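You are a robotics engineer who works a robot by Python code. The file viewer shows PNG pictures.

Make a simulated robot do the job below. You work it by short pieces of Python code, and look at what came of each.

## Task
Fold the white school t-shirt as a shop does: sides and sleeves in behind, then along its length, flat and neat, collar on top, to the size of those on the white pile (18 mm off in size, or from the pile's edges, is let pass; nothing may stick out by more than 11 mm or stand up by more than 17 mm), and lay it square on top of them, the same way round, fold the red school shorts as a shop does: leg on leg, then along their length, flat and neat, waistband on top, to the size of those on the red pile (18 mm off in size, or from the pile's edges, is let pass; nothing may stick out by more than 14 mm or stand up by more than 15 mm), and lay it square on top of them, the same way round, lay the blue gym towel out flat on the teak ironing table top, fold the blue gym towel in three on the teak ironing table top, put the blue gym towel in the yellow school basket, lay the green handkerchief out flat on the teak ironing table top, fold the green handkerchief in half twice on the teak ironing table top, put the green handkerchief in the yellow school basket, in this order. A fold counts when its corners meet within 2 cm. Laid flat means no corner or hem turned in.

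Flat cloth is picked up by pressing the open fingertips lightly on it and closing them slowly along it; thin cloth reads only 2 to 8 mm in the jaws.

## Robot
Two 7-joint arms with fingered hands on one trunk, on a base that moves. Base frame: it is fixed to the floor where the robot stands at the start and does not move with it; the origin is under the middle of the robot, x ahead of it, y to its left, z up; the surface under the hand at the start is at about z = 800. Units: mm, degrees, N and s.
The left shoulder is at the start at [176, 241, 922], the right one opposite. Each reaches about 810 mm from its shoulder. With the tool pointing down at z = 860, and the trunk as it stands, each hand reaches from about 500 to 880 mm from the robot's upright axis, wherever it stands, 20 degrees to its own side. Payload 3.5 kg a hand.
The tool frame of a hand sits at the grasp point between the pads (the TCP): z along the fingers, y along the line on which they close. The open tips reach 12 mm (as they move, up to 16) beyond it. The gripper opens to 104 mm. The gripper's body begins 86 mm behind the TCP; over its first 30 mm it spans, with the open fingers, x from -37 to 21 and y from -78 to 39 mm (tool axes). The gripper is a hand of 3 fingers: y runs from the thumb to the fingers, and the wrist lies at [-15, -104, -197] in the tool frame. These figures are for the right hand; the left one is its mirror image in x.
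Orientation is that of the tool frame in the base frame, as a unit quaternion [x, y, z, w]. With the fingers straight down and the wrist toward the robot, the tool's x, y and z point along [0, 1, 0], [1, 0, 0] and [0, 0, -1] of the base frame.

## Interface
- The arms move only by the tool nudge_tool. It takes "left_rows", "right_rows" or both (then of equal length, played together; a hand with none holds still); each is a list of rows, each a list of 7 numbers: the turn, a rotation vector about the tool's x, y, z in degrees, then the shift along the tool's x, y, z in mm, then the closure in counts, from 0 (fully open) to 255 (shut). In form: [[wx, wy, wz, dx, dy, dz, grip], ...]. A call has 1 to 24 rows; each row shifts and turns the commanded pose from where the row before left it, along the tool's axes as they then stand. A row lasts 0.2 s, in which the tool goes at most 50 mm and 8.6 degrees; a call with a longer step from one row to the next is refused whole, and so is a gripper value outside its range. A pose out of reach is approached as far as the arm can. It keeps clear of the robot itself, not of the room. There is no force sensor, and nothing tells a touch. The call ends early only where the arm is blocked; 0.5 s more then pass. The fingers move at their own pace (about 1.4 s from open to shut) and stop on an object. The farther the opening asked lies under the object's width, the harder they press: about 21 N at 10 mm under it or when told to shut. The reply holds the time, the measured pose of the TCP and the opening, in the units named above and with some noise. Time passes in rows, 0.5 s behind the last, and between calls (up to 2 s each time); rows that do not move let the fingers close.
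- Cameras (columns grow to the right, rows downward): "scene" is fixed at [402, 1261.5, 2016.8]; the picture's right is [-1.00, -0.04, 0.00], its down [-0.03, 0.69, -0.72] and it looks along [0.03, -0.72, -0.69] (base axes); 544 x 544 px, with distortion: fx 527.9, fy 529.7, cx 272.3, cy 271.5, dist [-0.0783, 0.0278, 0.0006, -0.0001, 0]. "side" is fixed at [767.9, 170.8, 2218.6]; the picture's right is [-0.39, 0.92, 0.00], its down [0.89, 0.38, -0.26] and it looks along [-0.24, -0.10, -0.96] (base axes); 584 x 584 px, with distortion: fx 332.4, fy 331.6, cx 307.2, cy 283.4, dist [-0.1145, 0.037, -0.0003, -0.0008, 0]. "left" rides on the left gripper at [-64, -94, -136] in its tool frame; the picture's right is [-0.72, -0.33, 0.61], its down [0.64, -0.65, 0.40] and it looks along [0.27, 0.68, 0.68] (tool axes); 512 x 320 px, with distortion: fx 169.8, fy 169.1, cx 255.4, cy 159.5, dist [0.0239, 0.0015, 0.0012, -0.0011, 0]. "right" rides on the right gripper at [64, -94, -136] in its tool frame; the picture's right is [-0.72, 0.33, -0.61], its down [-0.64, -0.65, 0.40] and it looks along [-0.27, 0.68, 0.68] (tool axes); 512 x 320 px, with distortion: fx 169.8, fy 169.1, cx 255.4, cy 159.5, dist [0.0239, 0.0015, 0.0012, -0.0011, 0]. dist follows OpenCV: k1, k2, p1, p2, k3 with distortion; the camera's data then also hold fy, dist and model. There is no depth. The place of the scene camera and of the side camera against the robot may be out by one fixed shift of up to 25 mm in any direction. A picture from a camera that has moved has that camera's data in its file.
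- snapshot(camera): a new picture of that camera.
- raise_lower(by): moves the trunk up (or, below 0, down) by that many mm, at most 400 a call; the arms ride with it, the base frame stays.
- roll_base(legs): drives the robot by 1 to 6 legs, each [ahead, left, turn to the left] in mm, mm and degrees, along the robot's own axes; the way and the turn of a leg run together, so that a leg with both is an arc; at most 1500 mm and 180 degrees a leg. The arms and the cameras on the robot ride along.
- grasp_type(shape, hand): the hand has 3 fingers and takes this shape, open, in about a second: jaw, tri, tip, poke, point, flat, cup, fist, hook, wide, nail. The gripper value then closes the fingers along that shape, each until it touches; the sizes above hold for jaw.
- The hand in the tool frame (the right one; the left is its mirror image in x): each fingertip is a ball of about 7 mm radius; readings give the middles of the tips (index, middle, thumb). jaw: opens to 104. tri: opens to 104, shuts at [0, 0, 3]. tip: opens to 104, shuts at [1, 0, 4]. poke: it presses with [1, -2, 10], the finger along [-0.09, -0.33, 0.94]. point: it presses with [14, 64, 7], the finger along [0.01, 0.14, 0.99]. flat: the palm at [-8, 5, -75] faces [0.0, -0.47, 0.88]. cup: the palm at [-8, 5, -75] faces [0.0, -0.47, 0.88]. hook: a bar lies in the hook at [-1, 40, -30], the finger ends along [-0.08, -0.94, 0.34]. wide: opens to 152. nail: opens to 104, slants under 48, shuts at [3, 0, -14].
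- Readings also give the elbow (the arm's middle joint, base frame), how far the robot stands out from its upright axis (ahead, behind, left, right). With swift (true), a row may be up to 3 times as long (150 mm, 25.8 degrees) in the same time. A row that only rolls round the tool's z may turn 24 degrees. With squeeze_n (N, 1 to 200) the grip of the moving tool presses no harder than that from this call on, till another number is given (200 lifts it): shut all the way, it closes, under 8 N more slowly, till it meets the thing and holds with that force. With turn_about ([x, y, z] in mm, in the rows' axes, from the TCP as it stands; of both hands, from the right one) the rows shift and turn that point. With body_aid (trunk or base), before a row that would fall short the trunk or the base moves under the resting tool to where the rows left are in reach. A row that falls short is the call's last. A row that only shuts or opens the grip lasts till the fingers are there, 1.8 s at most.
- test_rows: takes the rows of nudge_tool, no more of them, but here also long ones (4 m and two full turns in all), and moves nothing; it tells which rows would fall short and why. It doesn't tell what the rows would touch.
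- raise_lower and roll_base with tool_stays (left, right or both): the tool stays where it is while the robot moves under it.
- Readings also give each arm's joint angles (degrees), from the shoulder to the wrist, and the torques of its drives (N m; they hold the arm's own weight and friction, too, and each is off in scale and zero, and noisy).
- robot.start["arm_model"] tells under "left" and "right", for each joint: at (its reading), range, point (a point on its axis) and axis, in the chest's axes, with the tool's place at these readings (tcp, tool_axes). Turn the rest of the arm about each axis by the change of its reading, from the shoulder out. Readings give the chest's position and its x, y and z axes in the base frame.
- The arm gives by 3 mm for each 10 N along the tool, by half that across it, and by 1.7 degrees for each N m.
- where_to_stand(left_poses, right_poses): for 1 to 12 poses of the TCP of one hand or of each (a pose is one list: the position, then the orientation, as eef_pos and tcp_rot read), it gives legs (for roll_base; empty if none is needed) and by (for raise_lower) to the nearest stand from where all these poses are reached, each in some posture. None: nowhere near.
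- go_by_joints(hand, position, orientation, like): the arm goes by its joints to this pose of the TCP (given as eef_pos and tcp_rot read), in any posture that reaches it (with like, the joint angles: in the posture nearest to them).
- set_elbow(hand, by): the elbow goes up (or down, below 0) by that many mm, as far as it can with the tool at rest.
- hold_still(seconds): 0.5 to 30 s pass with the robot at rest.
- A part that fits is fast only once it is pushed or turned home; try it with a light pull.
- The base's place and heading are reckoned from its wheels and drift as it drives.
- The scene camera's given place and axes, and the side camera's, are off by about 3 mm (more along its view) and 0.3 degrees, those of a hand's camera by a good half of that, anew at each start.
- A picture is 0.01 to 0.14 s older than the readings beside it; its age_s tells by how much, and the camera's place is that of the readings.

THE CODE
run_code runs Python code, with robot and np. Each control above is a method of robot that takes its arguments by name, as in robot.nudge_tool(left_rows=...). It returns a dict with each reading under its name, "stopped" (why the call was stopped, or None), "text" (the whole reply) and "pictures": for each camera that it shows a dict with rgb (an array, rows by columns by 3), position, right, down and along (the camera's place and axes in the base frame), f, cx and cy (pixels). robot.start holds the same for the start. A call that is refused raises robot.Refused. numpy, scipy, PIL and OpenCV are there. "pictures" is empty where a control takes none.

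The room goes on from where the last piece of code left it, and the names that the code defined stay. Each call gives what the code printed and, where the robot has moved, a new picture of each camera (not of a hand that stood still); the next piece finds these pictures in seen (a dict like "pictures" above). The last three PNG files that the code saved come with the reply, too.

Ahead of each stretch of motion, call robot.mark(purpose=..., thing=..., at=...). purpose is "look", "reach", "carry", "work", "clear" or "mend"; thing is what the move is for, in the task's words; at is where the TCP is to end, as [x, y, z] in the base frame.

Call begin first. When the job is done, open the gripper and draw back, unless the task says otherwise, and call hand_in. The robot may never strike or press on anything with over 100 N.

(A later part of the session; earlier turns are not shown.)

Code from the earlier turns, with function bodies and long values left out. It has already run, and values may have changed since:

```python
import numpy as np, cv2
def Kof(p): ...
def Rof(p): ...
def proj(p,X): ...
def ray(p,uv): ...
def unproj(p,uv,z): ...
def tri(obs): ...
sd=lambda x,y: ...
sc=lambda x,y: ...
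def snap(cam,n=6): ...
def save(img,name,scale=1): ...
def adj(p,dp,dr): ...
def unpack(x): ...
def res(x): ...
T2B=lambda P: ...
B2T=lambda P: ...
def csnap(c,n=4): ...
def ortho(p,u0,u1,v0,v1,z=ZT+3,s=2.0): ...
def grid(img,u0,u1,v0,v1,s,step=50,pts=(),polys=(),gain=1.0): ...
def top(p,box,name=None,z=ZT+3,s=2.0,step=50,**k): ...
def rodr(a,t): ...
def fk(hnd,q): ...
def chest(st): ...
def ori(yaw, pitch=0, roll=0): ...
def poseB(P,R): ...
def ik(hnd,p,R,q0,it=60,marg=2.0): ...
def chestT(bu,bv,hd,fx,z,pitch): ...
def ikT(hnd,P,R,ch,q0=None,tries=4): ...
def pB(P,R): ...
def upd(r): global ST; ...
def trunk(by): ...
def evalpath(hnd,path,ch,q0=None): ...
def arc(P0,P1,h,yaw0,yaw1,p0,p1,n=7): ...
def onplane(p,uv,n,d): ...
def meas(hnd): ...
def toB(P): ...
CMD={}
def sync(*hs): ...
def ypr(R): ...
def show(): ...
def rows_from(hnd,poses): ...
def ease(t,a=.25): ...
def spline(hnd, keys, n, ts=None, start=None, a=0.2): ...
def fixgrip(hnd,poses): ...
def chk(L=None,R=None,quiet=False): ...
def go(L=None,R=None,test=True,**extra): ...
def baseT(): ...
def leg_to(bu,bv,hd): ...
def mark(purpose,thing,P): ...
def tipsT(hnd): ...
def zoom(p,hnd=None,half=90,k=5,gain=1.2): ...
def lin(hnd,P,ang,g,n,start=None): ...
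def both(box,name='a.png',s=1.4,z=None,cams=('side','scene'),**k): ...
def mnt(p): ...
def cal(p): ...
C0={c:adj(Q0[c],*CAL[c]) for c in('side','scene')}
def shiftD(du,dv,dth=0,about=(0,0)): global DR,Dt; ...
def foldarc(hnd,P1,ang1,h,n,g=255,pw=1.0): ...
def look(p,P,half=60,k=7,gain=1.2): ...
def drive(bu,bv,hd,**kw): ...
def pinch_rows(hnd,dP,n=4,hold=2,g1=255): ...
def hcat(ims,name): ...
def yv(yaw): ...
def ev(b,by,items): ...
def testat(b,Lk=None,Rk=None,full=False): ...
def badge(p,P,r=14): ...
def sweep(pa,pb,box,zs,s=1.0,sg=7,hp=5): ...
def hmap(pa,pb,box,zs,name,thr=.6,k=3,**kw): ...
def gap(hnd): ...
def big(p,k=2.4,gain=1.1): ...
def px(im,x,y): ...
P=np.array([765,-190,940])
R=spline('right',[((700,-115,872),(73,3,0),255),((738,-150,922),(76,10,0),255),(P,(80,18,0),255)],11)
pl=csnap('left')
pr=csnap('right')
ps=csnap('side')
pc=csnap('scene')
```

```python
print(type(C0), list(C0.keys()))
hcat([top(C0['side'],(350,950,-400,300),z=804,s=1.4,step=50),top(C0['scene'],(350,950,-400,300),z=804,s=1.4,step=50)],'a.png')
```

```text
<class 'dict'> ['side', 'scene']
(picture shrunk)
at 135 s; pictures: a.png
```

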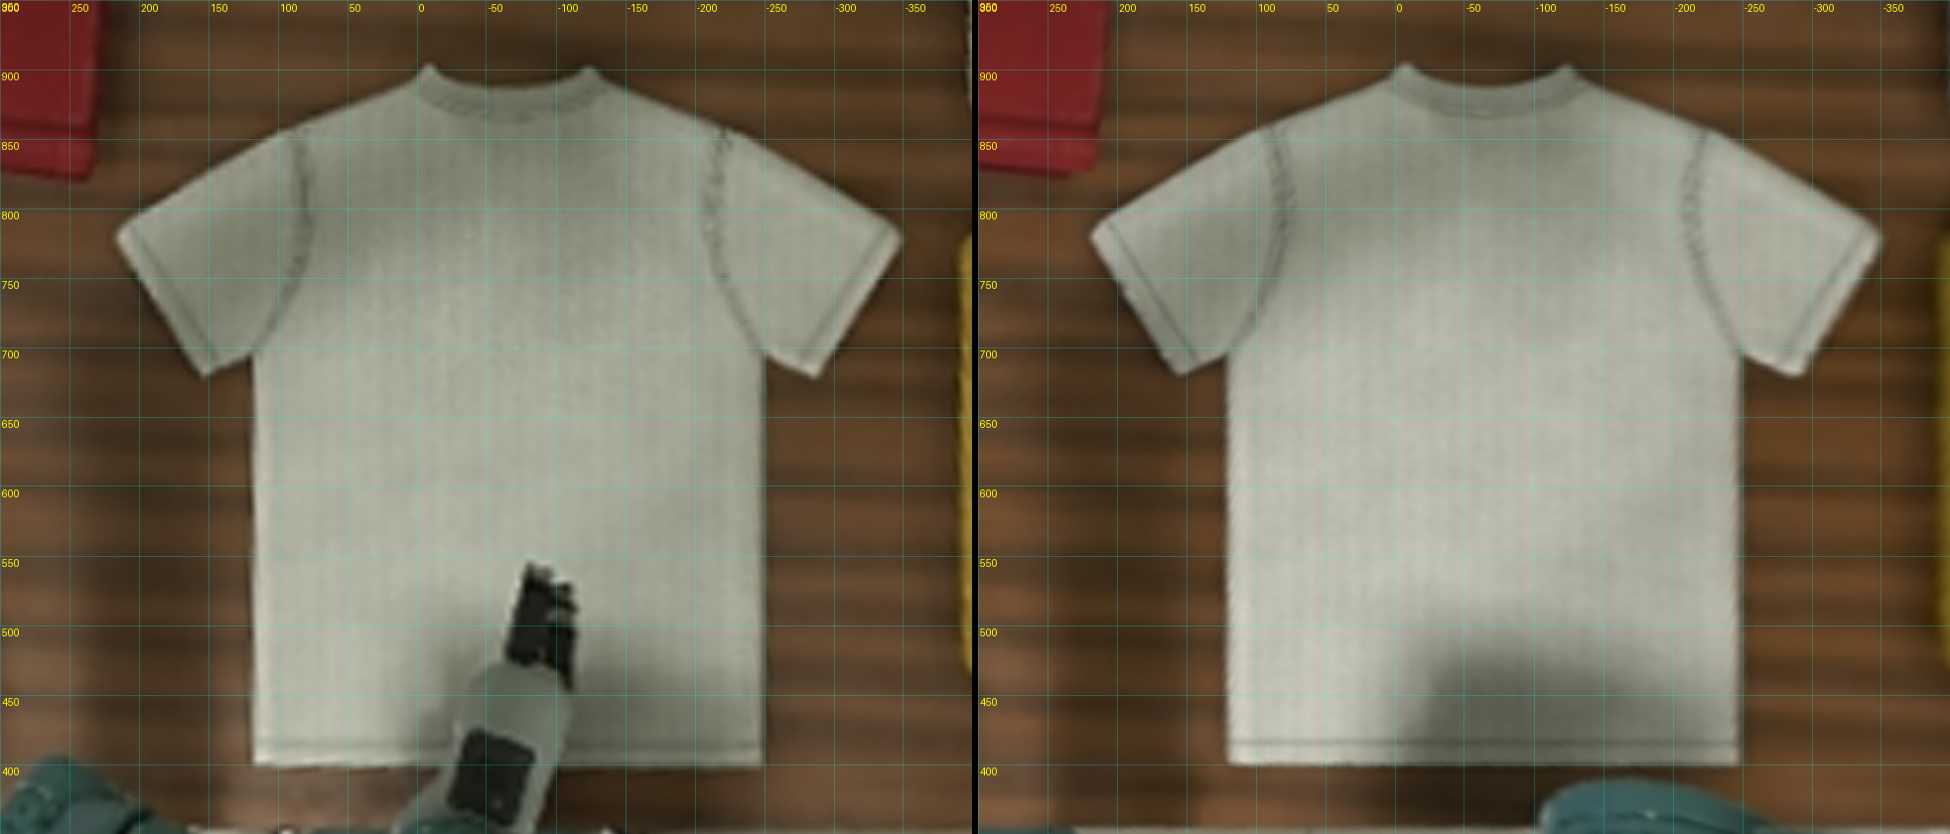

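```python
PL=np.array([492,-45,826.]); mark('mend',"white school t-shirt: hem",PL)
L=spline('left',[((640,30,895),(-72,0,0),110),((520,-35,865),(-86,0,0),20),(PL,(-88,0,0),10)],13)
R=spline('right',[((756,-150,932),(68,12,0),255),((752,-100,912),(55,5,0),255)],13)
chk(L,R)
go(L,R); show()
pl=csnap('left'); pr=csnap('right'); ps=csnap('side')
big(pl).save('a.png'); big(pr).save('b.png')
hcat([top(p,(380,940,-240,100),z=808,s=1.7,step=50) for p in (pl,pr,ps)],'c.png')
```

```text
left 13 max turn 3.2 max step 29.8
right 13 max turn 2.7 max step 10.1
every row is in reach
left fingertips at the last pose, as now bent (base frame): [[480.0, 90.0, 822.0], [496.0, 96.0, 822.0], [471.0, 134.0, 823.0]]
right fingertips at the last pose, as now bent (base frame): [[744.0, 152.0, 908.0], [756.0, 147.0, 909.0], [742.0, 137.0, 910.0]]
left P [493.5 -43.4 824.9] ypr [-87.8   0.1  -0. ] w 94.6 meas-cmd [ 1.5  1.6 -1.1] tips [[-5.6, 55.9, 3.1], [10.8, 56.9, 3.8], [-0.1, -57.7, 1.7]] tipz [814.9 814.2 816.1]
     q [67.9, 41.8, -75.6, 125.8, 68.8, -60.0, -5.9] tau [8.73, 1.94, 5.95, 2.04, 0.17, 0.56, 0.01]
right P [753.6 -97.2 910.9] ypr [55.   4.6 -0.5] w 5.0 meas-cmd [ 1.6  2.8 -1.1] tips [[2.9, 9.9, 4.0], [-9.7, 8.0, 2.0], [-1.1, -5.6, 0.6]] tipz [900.7 902.6 902.9]
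     q [93.3, 17.0, -82.1, 69.2, 86.4, -51.2, -8.8] tau [22.25, -0.41, 4.14, 1.58, 0.1, 0.74, 0.1]
at 138 s; pictures: scene, right, left, side, a.png, b.png, c.png
```

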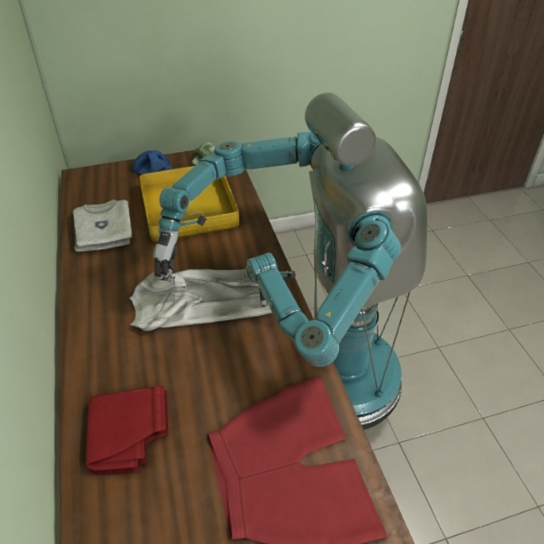

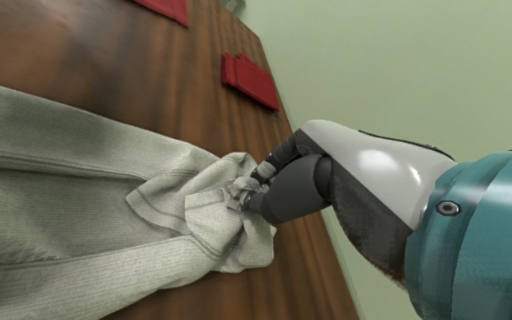

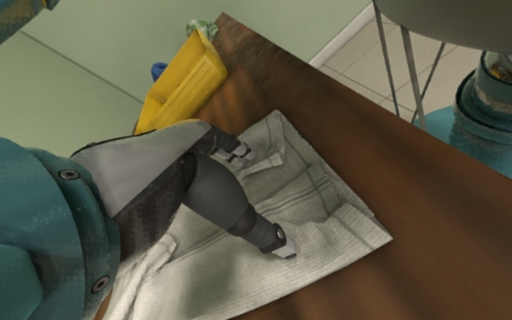

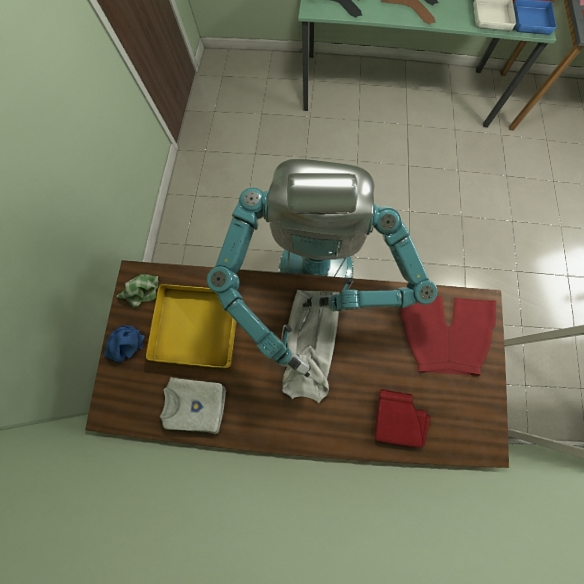

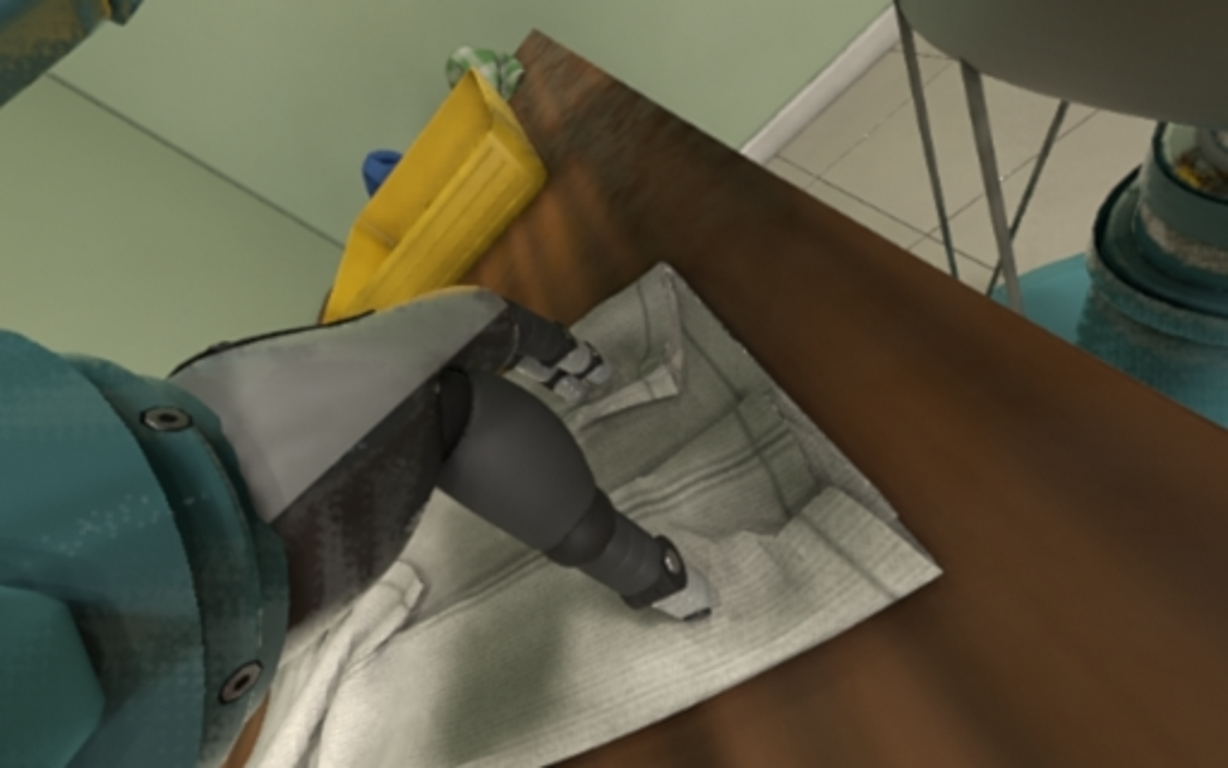

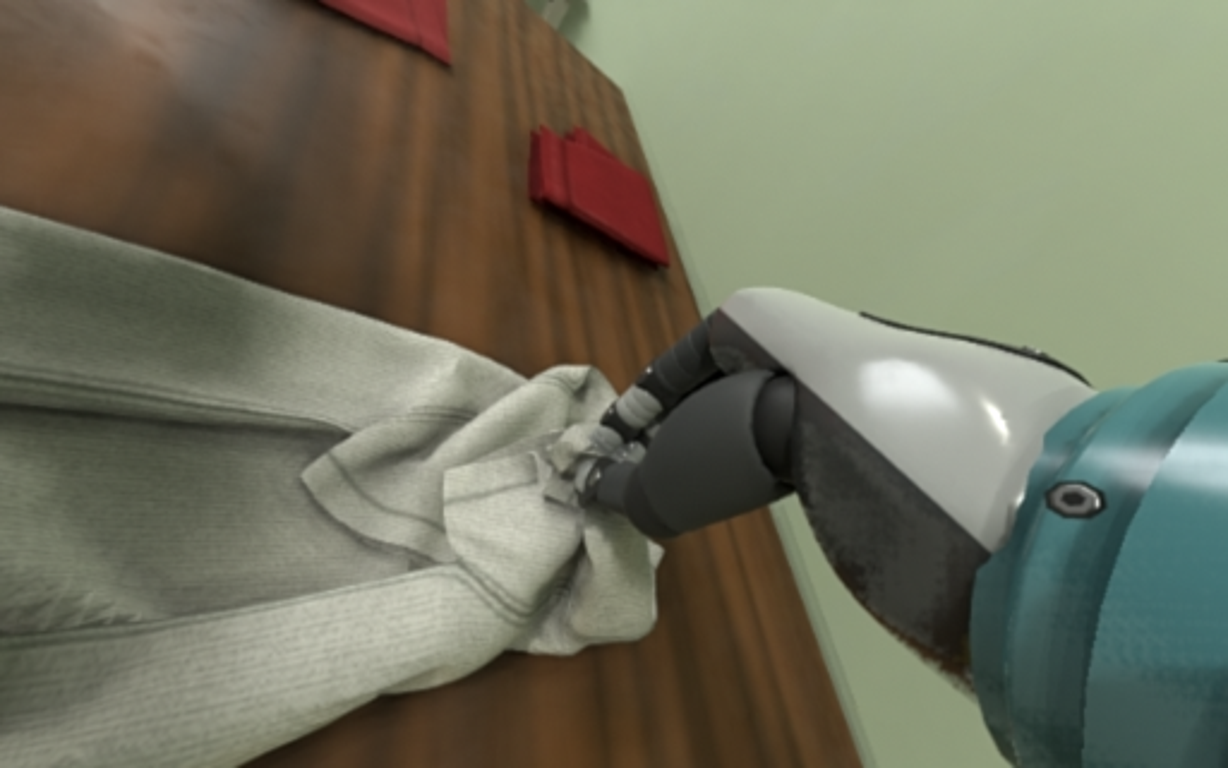

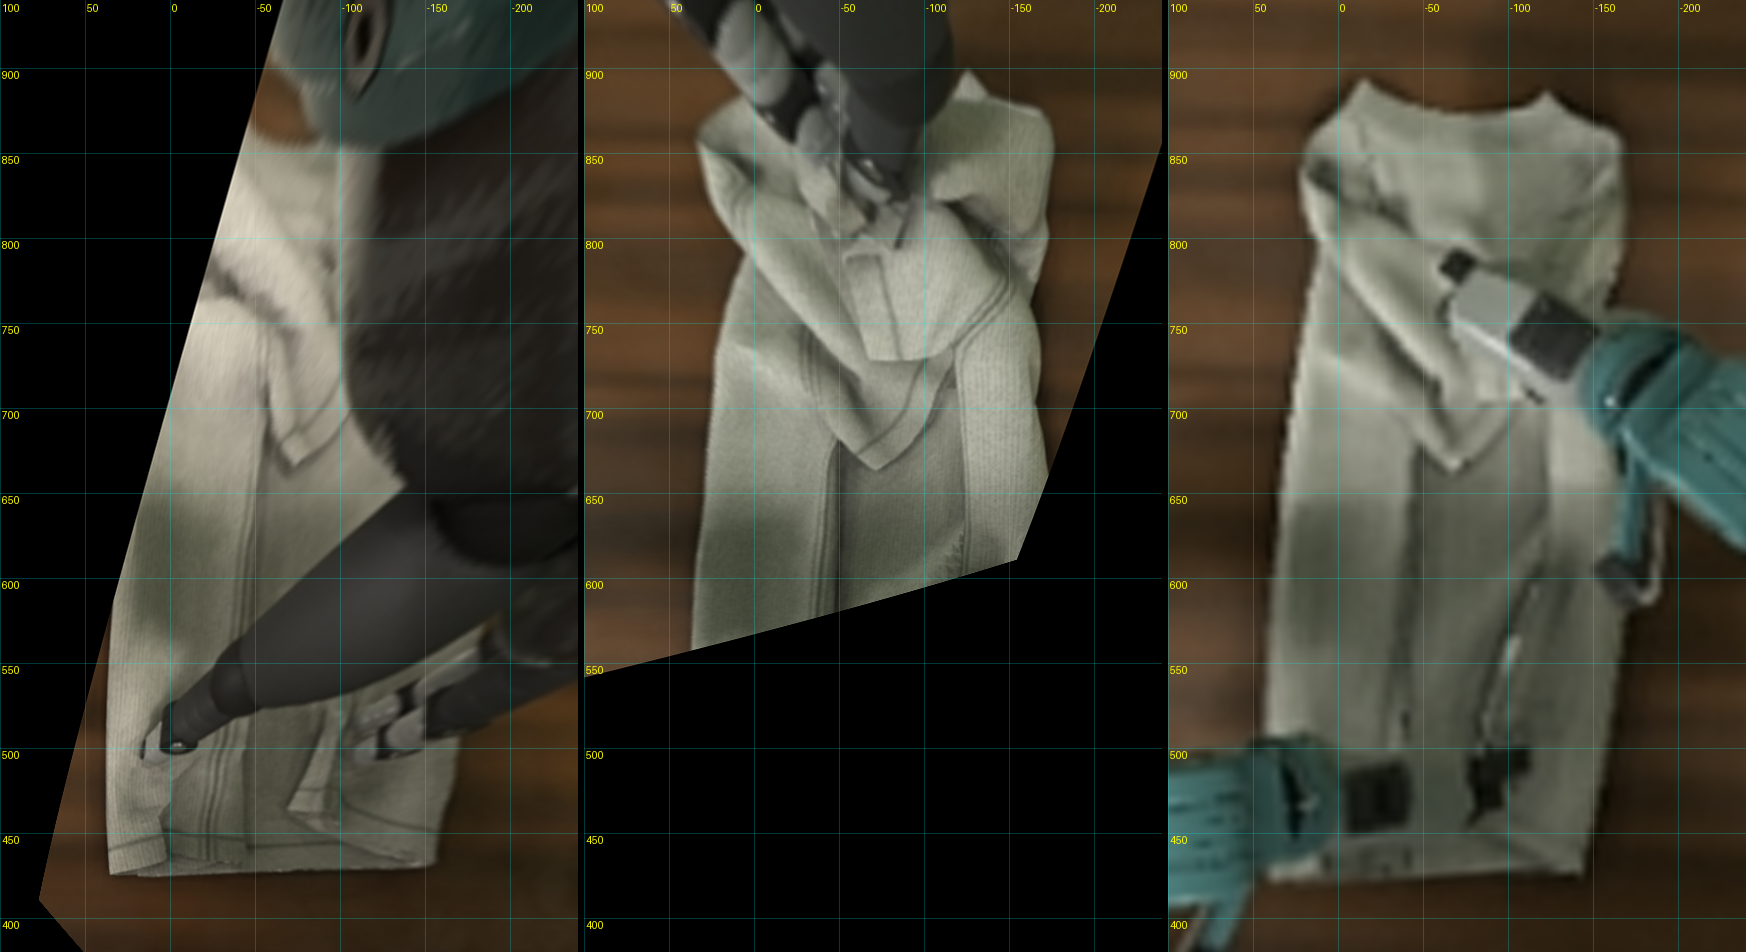

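```python
PR=np.array([757,-20,842.]); mark('mend',"white school t-shirt: right sleeve",PR)
L=spline('left',[((492,-45,815.3),(-88,-.8,0),10)],3,a=0)
st=(np.array([492,-45,815.3]),np.array([-88,-.8,0]),10)
L+=spline('left',[((454,-43,815.3),(-94,-.8,0),10)],9,start=st)
R=spline('right',[((750,-58,884),(44,0,0),255),(PR,(36,-4,0),255)],12)
chk(L,R)
go(L,R); show()
pl=csnap('left'); pr=csnap('right'); ps=csnap('side')
big(pl).save('a.png'); big(pr).save('b.png')
hcat([top(p,(360,920,-240,100),z=808,s=1.7,step=50) for p in (pl,pr,ps)],'c.png')
```

```text
left 12 max turn 0.8 max step 5.3
right 12 max turn 2.5 max step 12.5
every row is in reach
left fingertips at the last pose, as now bent (base frame): [[450.0, 47.0, 811.0], [466.0, 50.0, 810.0], [428.0, 158.0, 814.0]]
right fingertips at the last pose, as now bent (base frame): [[727.0, 228.0, 836.0], [736.0, 219.0, 837.0], [721.0, 214.0, 840.0]]
left P [454.9 -41.3 815.1] ypr [-93.9  -0.5  -0.1] w 94.1 meas-cmd [ 0.9  1.7 -0.2] tips [[-5.6, 55.9, 3.1], [11.0, 56.2, 3.7], [-0.1, -57.7, 1.7]] tipz [804.5 803.9 806.9]
     q [65.9, 42.2, -77.9, 130.5, 66.9, -60.5, -7.7] tau [6.32, 2.05, 4.38, 2.15, 0.35, 0.3, 0.03]
right P [758.3 -18.6 841.4] ypr [36.1 -4.1 -0.2] w 4.9 meas-cmd [ 1.3  1.4 -0.6] tips [[2.9, 9.9, 4.0], [-9.7, 8.0, 2.0], [-1.1, -6.4, 0.8]] tipz [829.7 831.9 834.1]
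     q [91.0, -5.0, -89.2, 47.6, 72.0, -52.7, 17.0] tau [21.44, -1.47, 2.89, 1.57, -0.15, 0.82, 0.21]
at 141 s; pictures: scene, right, left, side, a.png, b.png, c.png
```

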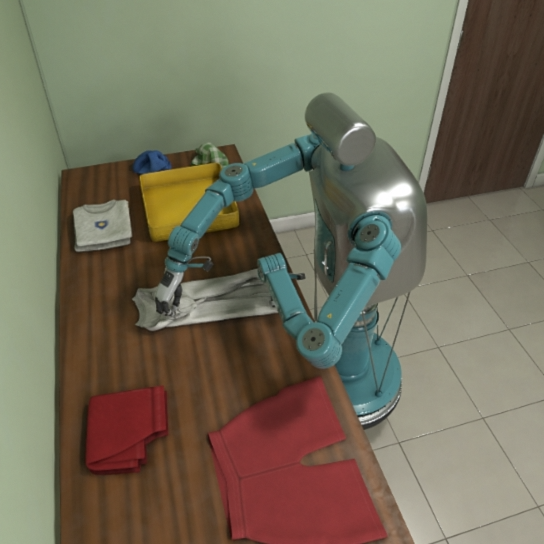

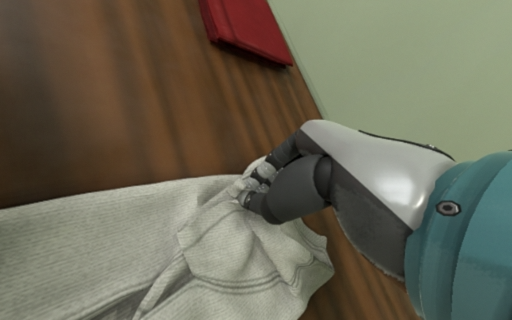

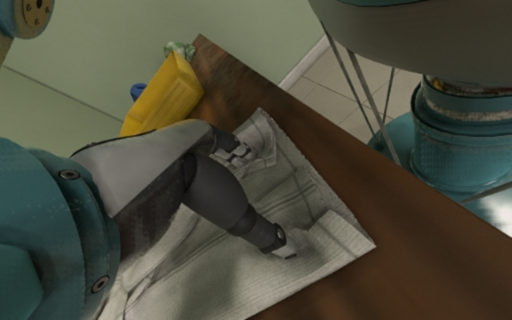

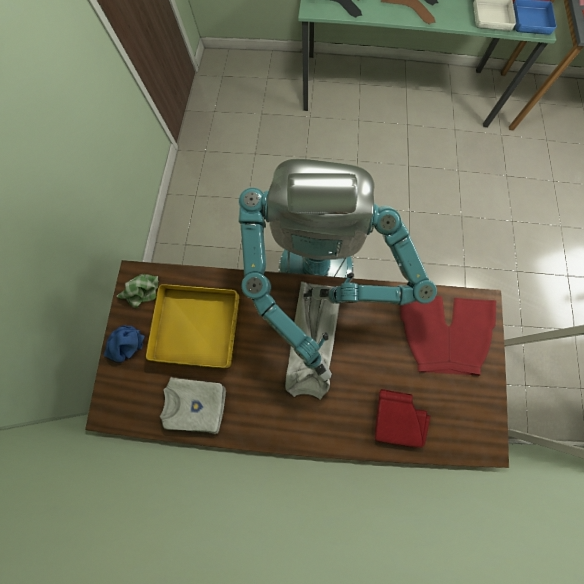

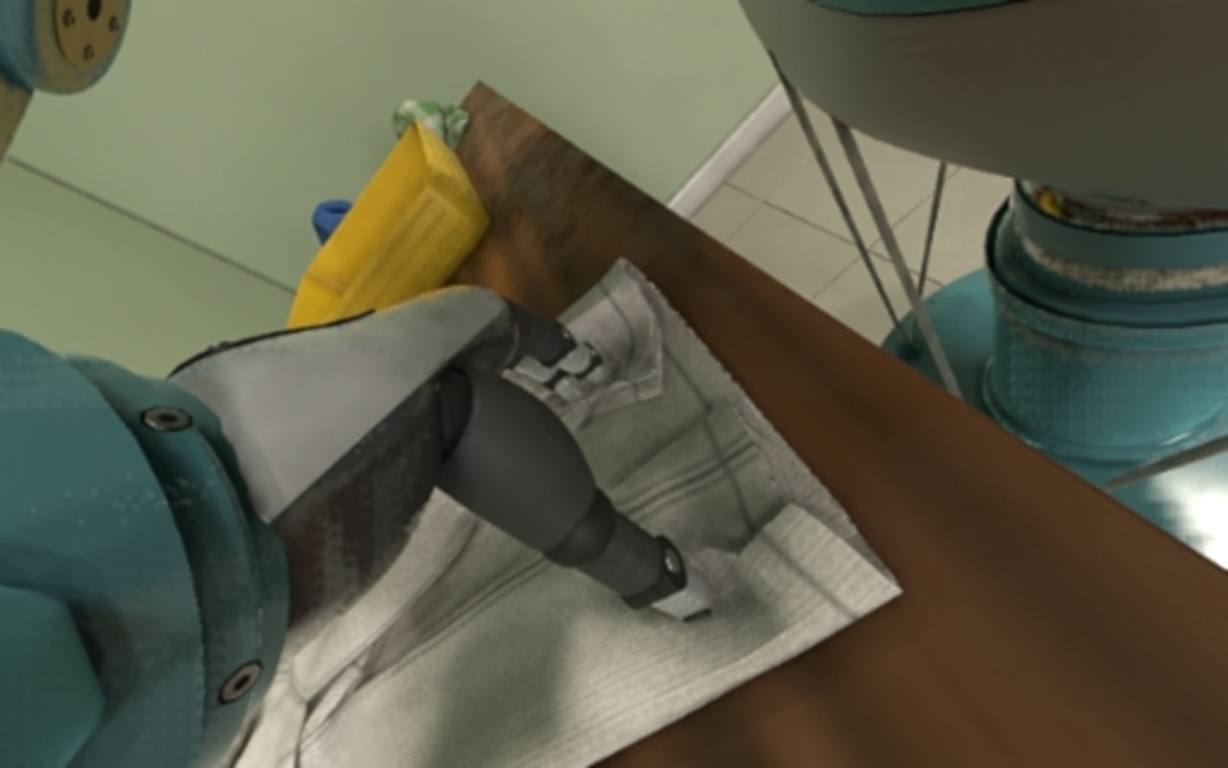

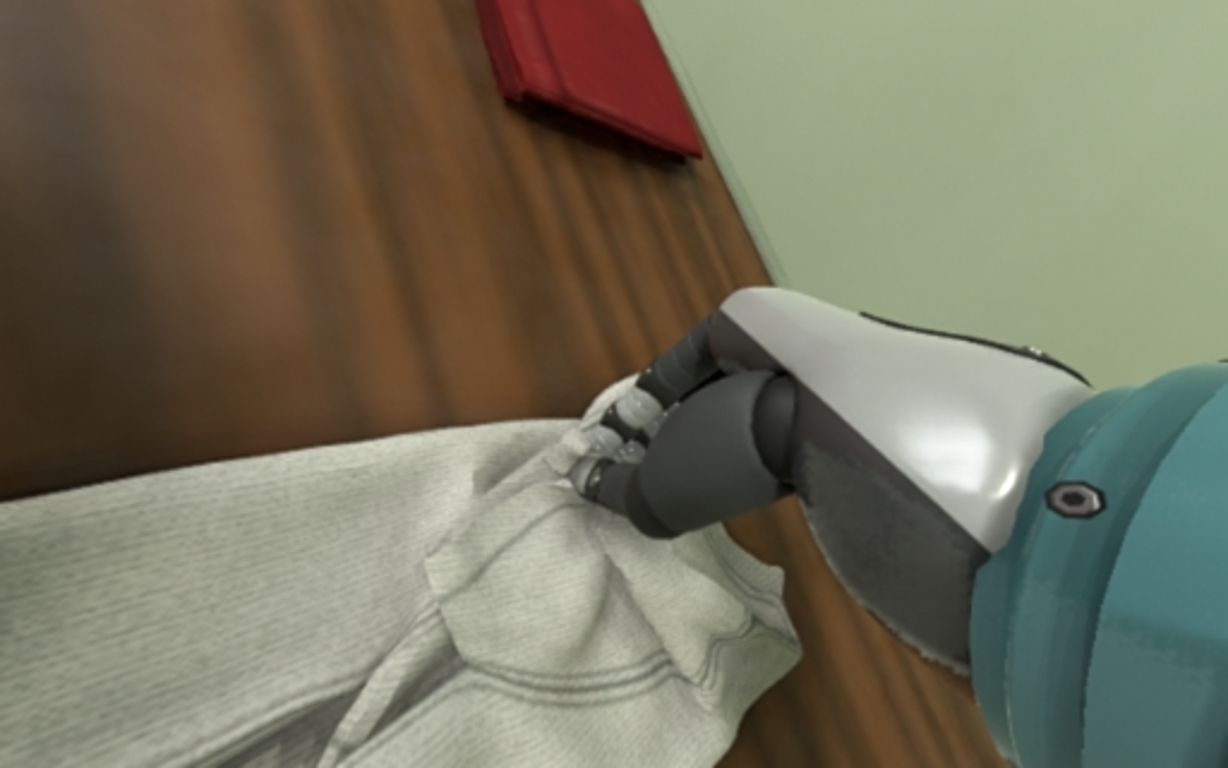

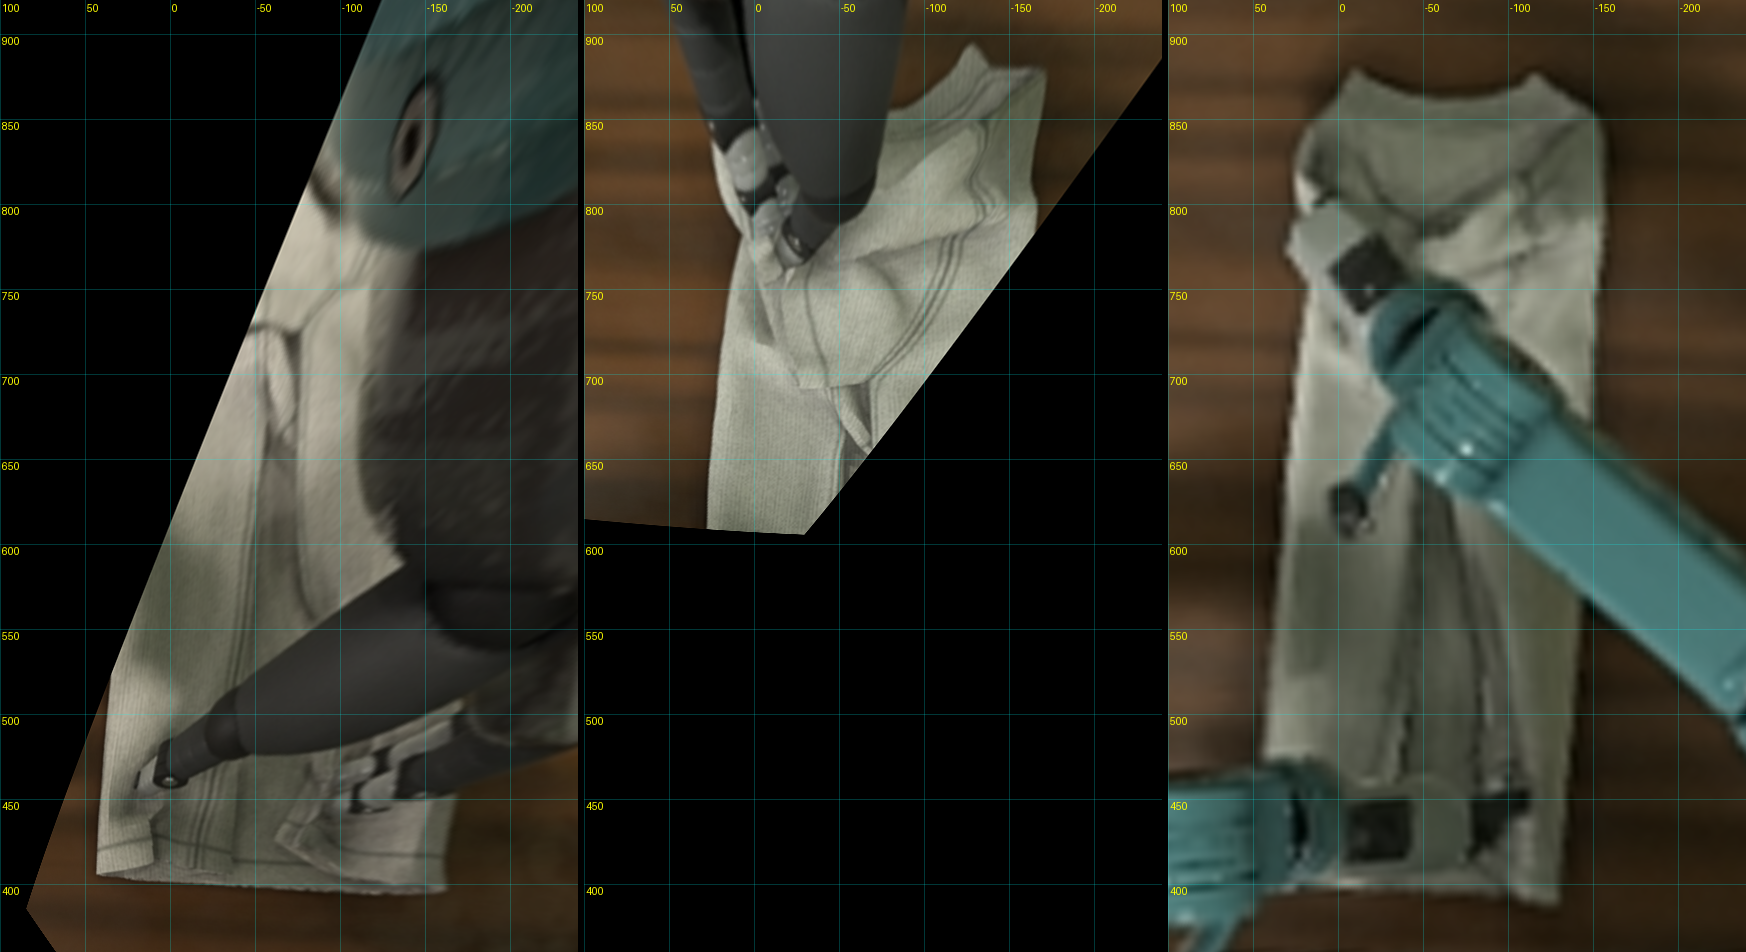

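```python
hcat([look(pl,(430,-70,808),60,8,gain=1.4),look(ps,(430,-50,808),30,16,gain=1.4)],'a.png')
pc=csnap('scene')
hcat([top(p,(360,920,-240,100),z=810,s=1.7,step=50) for p in (pc,ps)],'b.png')
print(tipsT('left').round(1))
```

```text
[[445.4 -96.6 811.5]
 [462.  -98.1 810.9]
 [458.8  16.3 813.9]]
at 141 s; pictures: a.png, b.png
```

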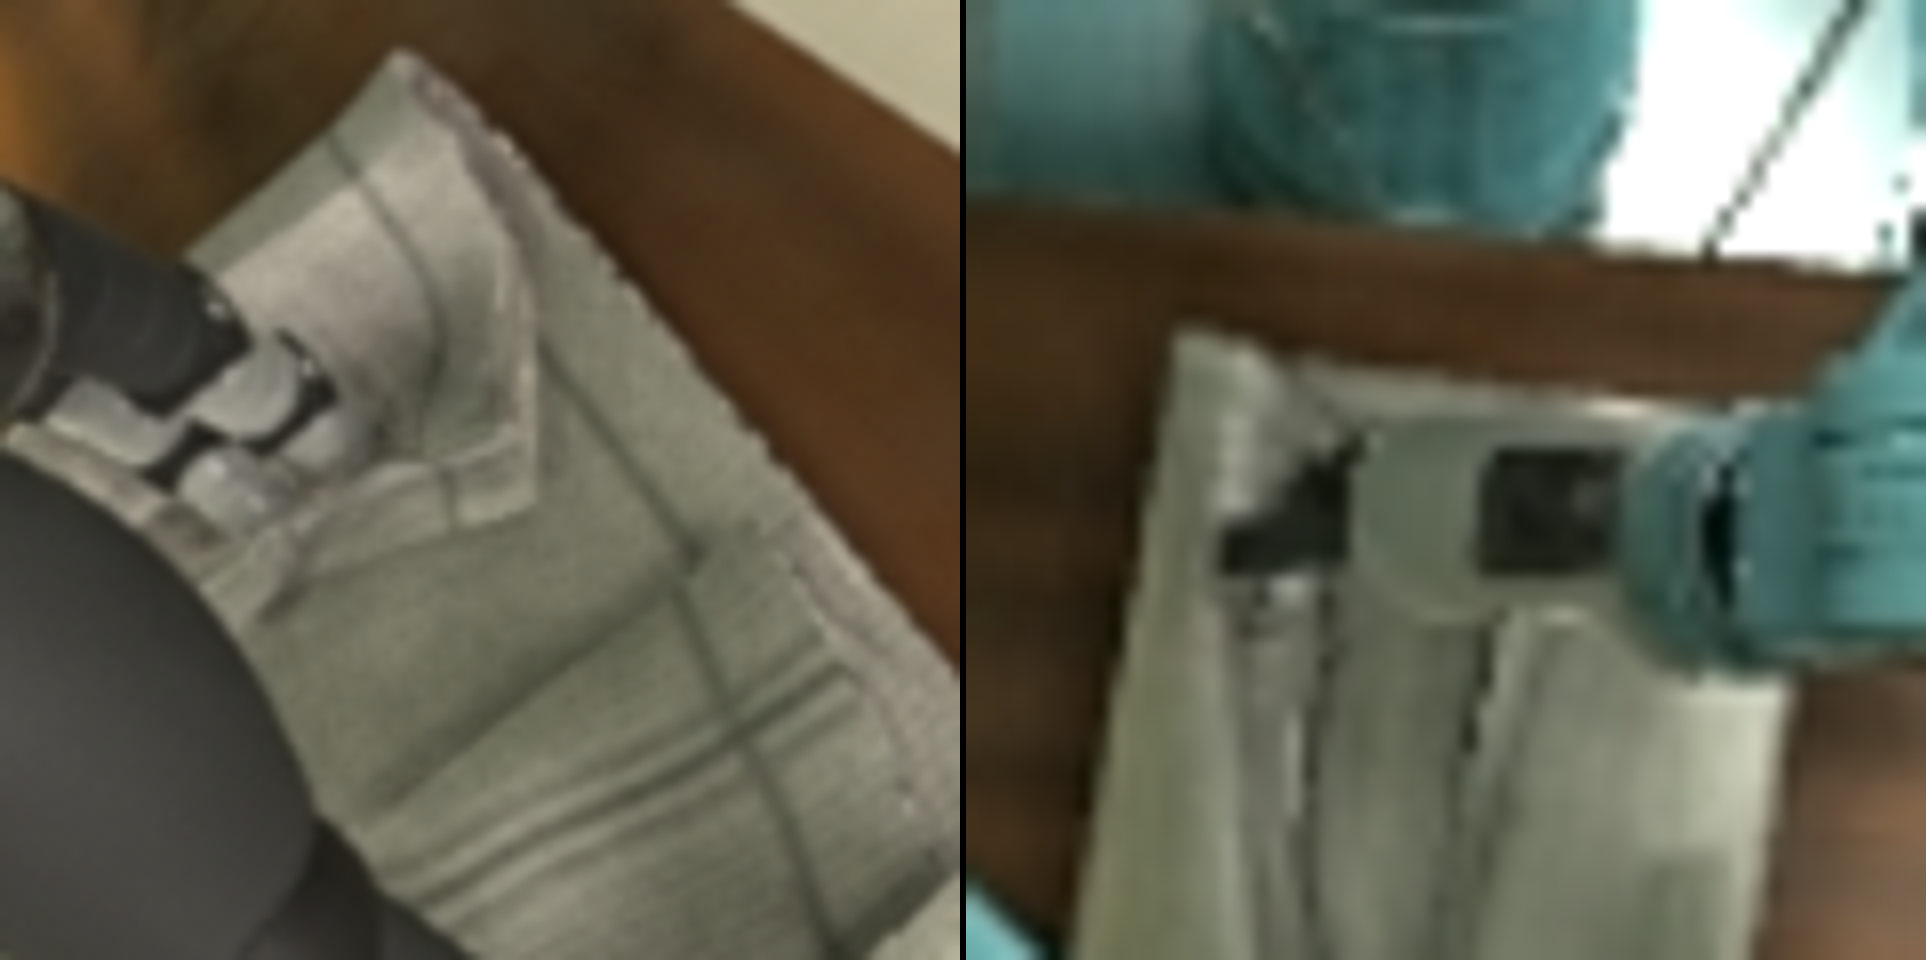

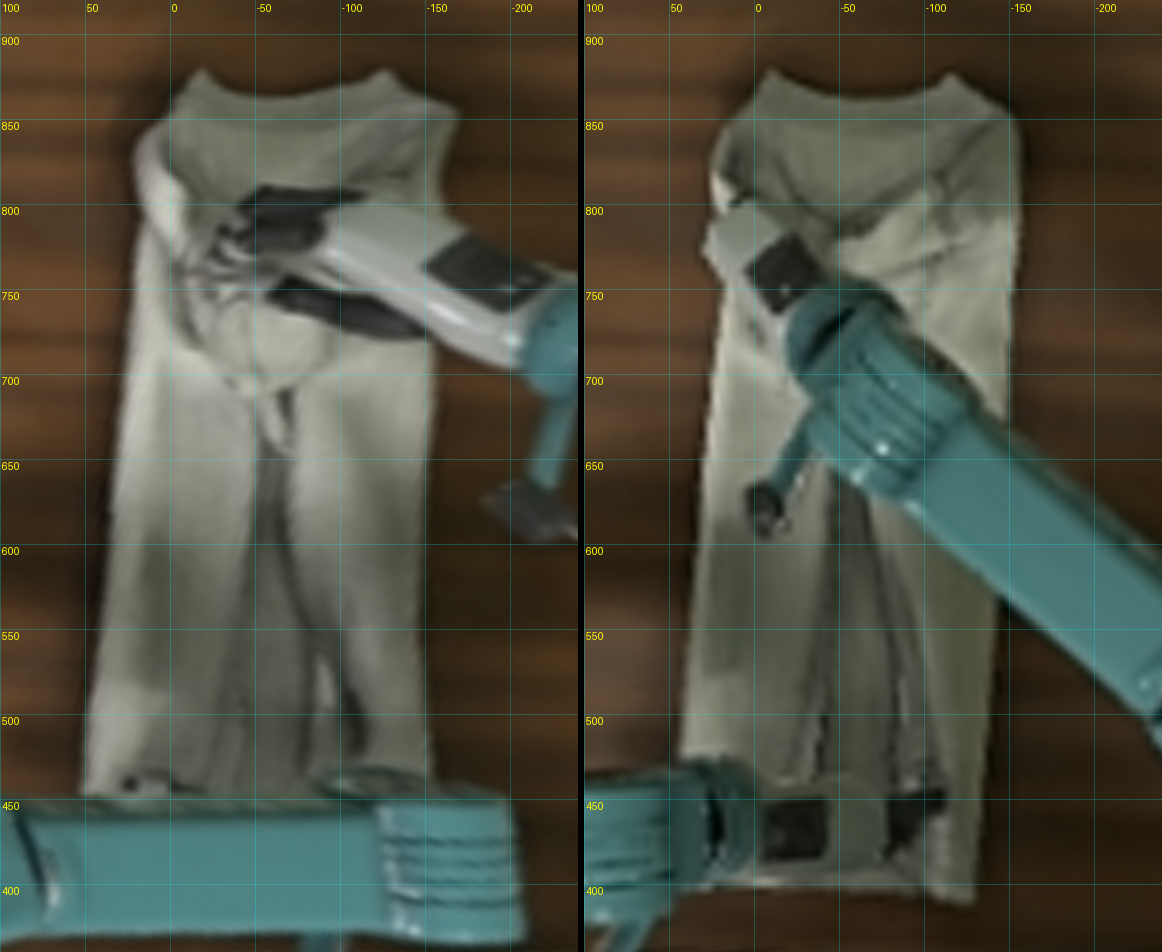

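```python
P=np.array([440,-76,829.]); mark('mend',"white school t-shirt: right hem corner",P)
L=spline('left',[((452,-46,826),(-94,0,0),60),(P,(-94,0,0),172)],6)
chk(L)
go(L); show()
pl=csnap('left'); ps=csnap('side')
hcat([look(pl,(430,-70,808),60,8,gain=1.4),top(pl,(370,530,-170,30),z=809,s=5,step=20,gain=1.4)],'a.png')
print(tipsT('left').round(1))
for b in [baseT(),(110,-150,-3),(100,-200,-3),(90,-200,-10)]:
    print(b,testat(b,[((420,-150,880),(-90,0,0)),((405,-215,820),(-90,0,0))],[((760,-170,920),(55,5,0)),((762,-320,825),(70,0,0))]))
```

```text
left 6 max turn 0.4 max step 11.3
every row is in reach
left fingertips at the last pose, as now bent (base frame): [[446.0, 11.0, 826.0], [463.0, 15.0, 825.0], [425.0, 122.0, 827.0]]
left P [439.2 -73.6 829.7] ypr [-93.8   0.2  -0. ] w 34.8 meas-cmd [-0.8  2.4  0.7] tips [[-6.1, 23.0, 3.6], [11.8, 28.5, 3.7], [0.5, -24.1, 2.4]] tipz [819.2 819.1 820.2]
     q [68.2, 35.6, -79.0, 131.6, 63.7, -63.3, 0.5] tau [7.51, 1.49, 5.32, 2.78, -0.09, 0.49, 0.09]
right P [758.3 -18.5 841.6] ypr [36.1 -4.2 -0.1] w 4.9 meas-cmd [ 1.3  1.5 -0.4] tips [[2.9, 9.9, 4.0], [-9.7, 8.0, 2.0], [-1.1, -6.4, 0.8]] tipz [829.9 832.  834.3]
     q [91.3, -4.8, -89.2, 48.3, 71.9, -52.9, 17.4] tau [21.08, -1.93, 2.9, 1.14, -0.11, 0.72, 0.16]
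(picture shrunk)
[[ 431.6  -96.1  826.2]
 [ 449.1 -102.8  826.1]
 [ 441.3  -49.6  827.2]]
(np.float64(121.0883301954257), np.float64(-69.41826957228061), np.float64(-3.3999999999999986)) left hand would fall short: row 2 (row 2: the arm would meet the robot's body; short by 70.0 mm and 0.0 degrees; the last pose is in reach with the tr
(110, -150, -3) every row is in reach
(100, -200, -3) every row is in reach
(90, -200, -10) left hand would fall short: row 1 (row 1: joint 4 at its end (1 is at the shoulder); short by 10.0 mm and 1.0 degrees; another posture of the arm reac || right hand would fall short: row 1, 2 (row 1: joint 2 at its end (1 is at the shoulder); short by 19.0 mm and 5.0 degrees; the last pose is in reach w
at 143 s; pictures: scene, left, side, a.png
```

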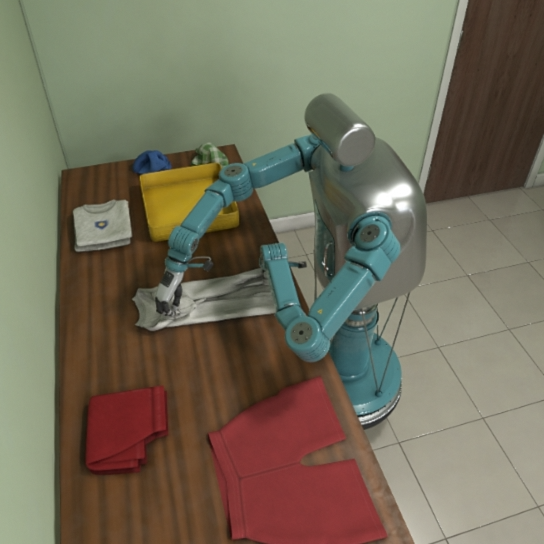

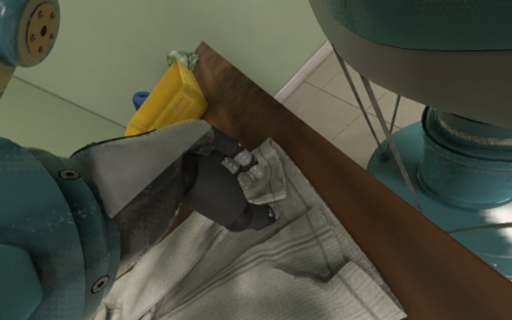

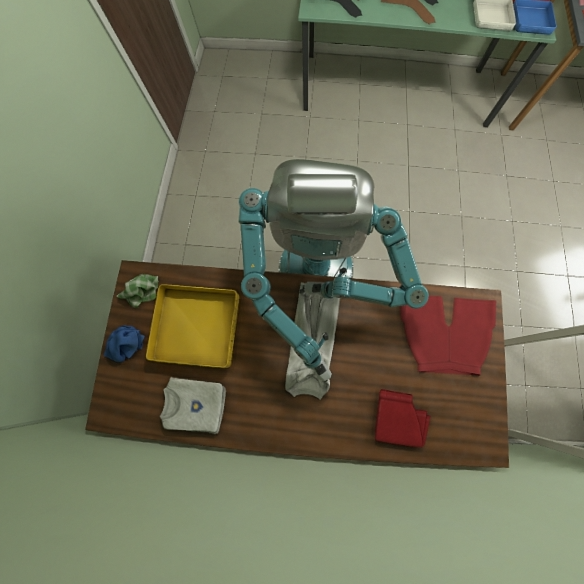

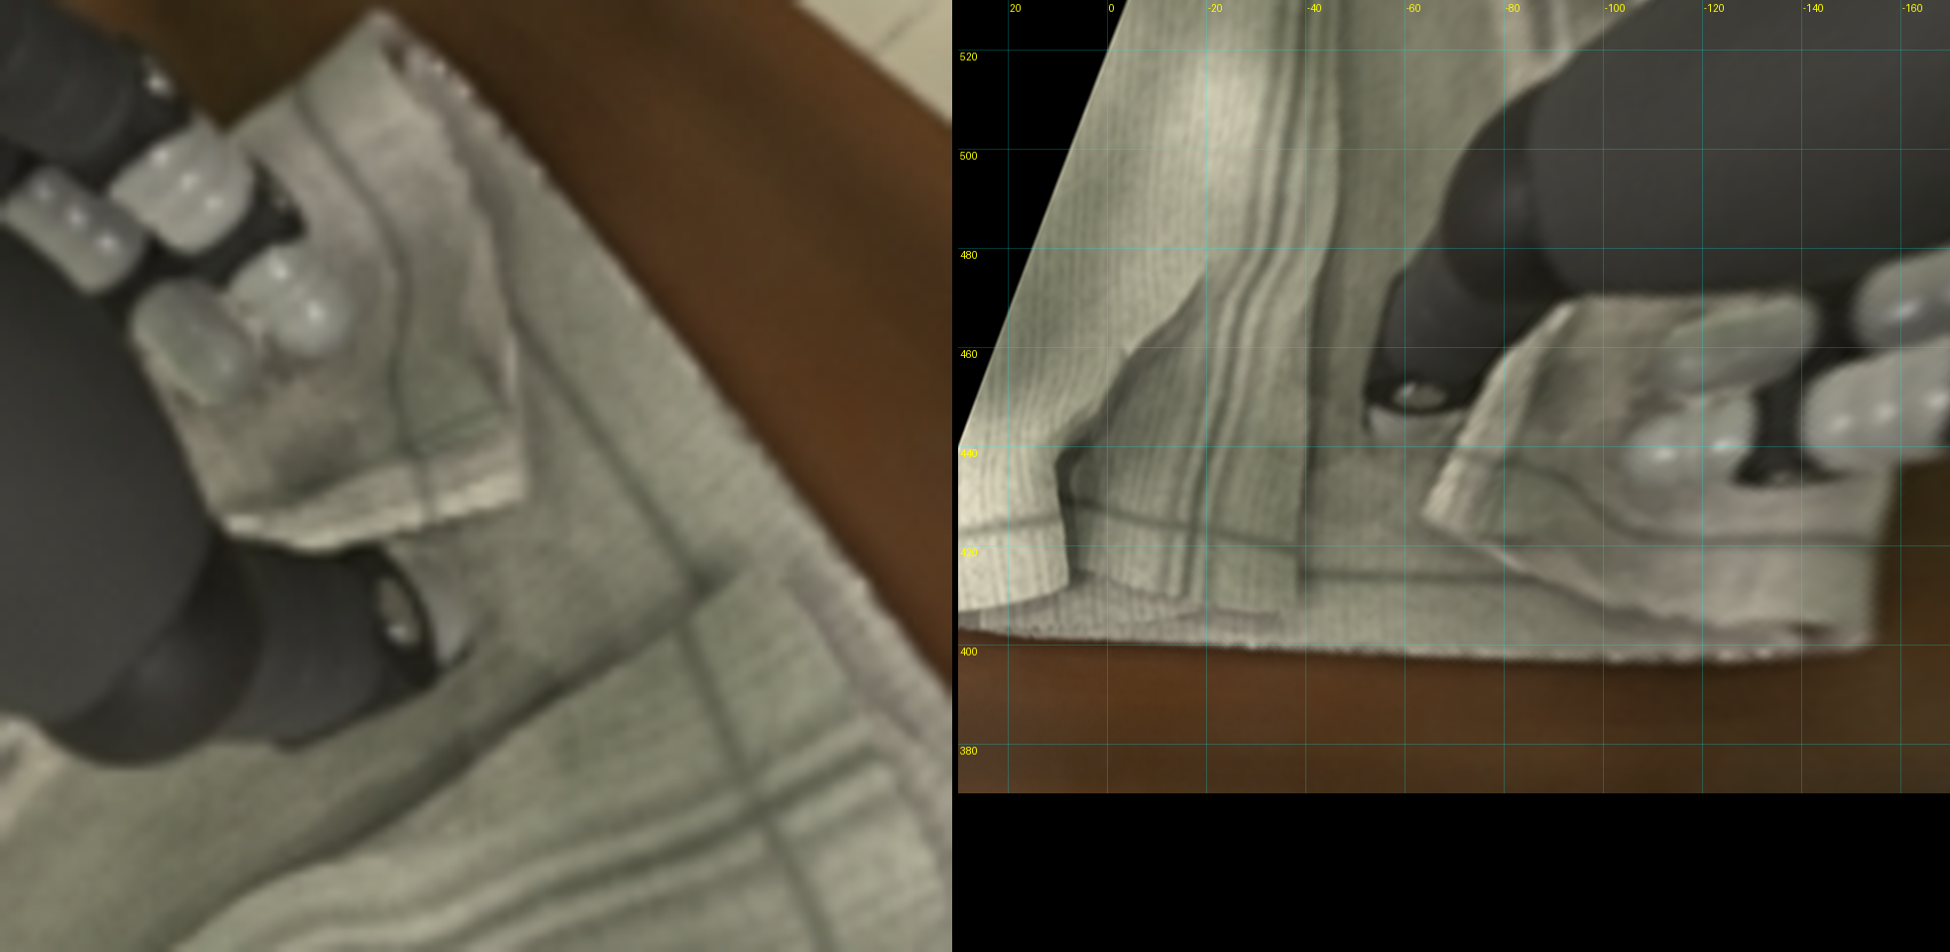

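```python
P=np.array([440,-75,817.]); 
L=lin('left',P,(-94,0,0),172,2)
CM=CMD['left']; CMD['left']=(P,ori(-94)); L+=pinch_rows('left',10*yv(-94),n=4,hold=3); CMD['left']=CM
go(L); show(); print(gap('left'))
pl=csnap('left')
look(pl,(430,-80,808),60,8,gain=1.4).save('a.png')
for b in [(110,-150,-3),(110,-130,-3),(115,-170,-3)]:
    print(b,testat(b,[((440,-85,817),(-94,0,0)),((420,-150,880),(-90,0,0)),((405,-215,820),(-90,0,0))],[((757,-20,842),(36,-4,0)),((760,-170,920),(55,5,0)),((762,-320,825),(70,0,0))]))
```

```text
left P [440.2 -83.9 816.6] ypr [-93.8   0.2  -0. ] w 0.0 meas-cmd [ 0.9  1.1 -0.4] tips [[-6.8, 6.0, 4.9], [12.4, 2.1, 5.2], [-0.6, -8.6, 4.0]] tipz [804.7 804.4 805.6]
     q [66.8, 33.9, -80.1, 129.7, 61.5, -62.7, 0.3] tau [8.22, 1.31, 5.06, 2.66, 0.06, 0.36, 0.09]
right P [758.1 -18.5 841.5] ypr [36.1 -4.2 -0.1] w 4.9 meas-cmd [ 1.1  1.5 -0.5] tips [[2.9, 9.9, 4.0], [-9.7, 8.0, 2.0], [-1.1, -6.4, 0.8]] tipz [829.8 831.9 834.2]
     q [91.3, -4.8, -89.2, 48.3, 71.9, -52.9, 17.4] tau [21.53, -1.52, 2.96, 1.21, -0.12, 0.7, 0.16]
14.6
(110, -150, -3) right hand would fall short: row 1 (row 1: joint 2 at its end (1 is at the shoulder); short by 26.0 mm and 0.0 degrees; another posture of the arm rea
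(110, -130, -3) right hand would fall short: row 1 (row 1: joint 2 at its end (1 is at the shoulder); short by 9.0 mm and 0.0 degrees; another posture of the arm reac
(115, -170, -3) right hand would fall short: row 1 (row 1: joint 2 at its end (1 is at the shoulder); short by 40.0 mm and 0.0 degrees; another posture of the arm rea
at 146 s; pictures: scene, left, side, a.png
```

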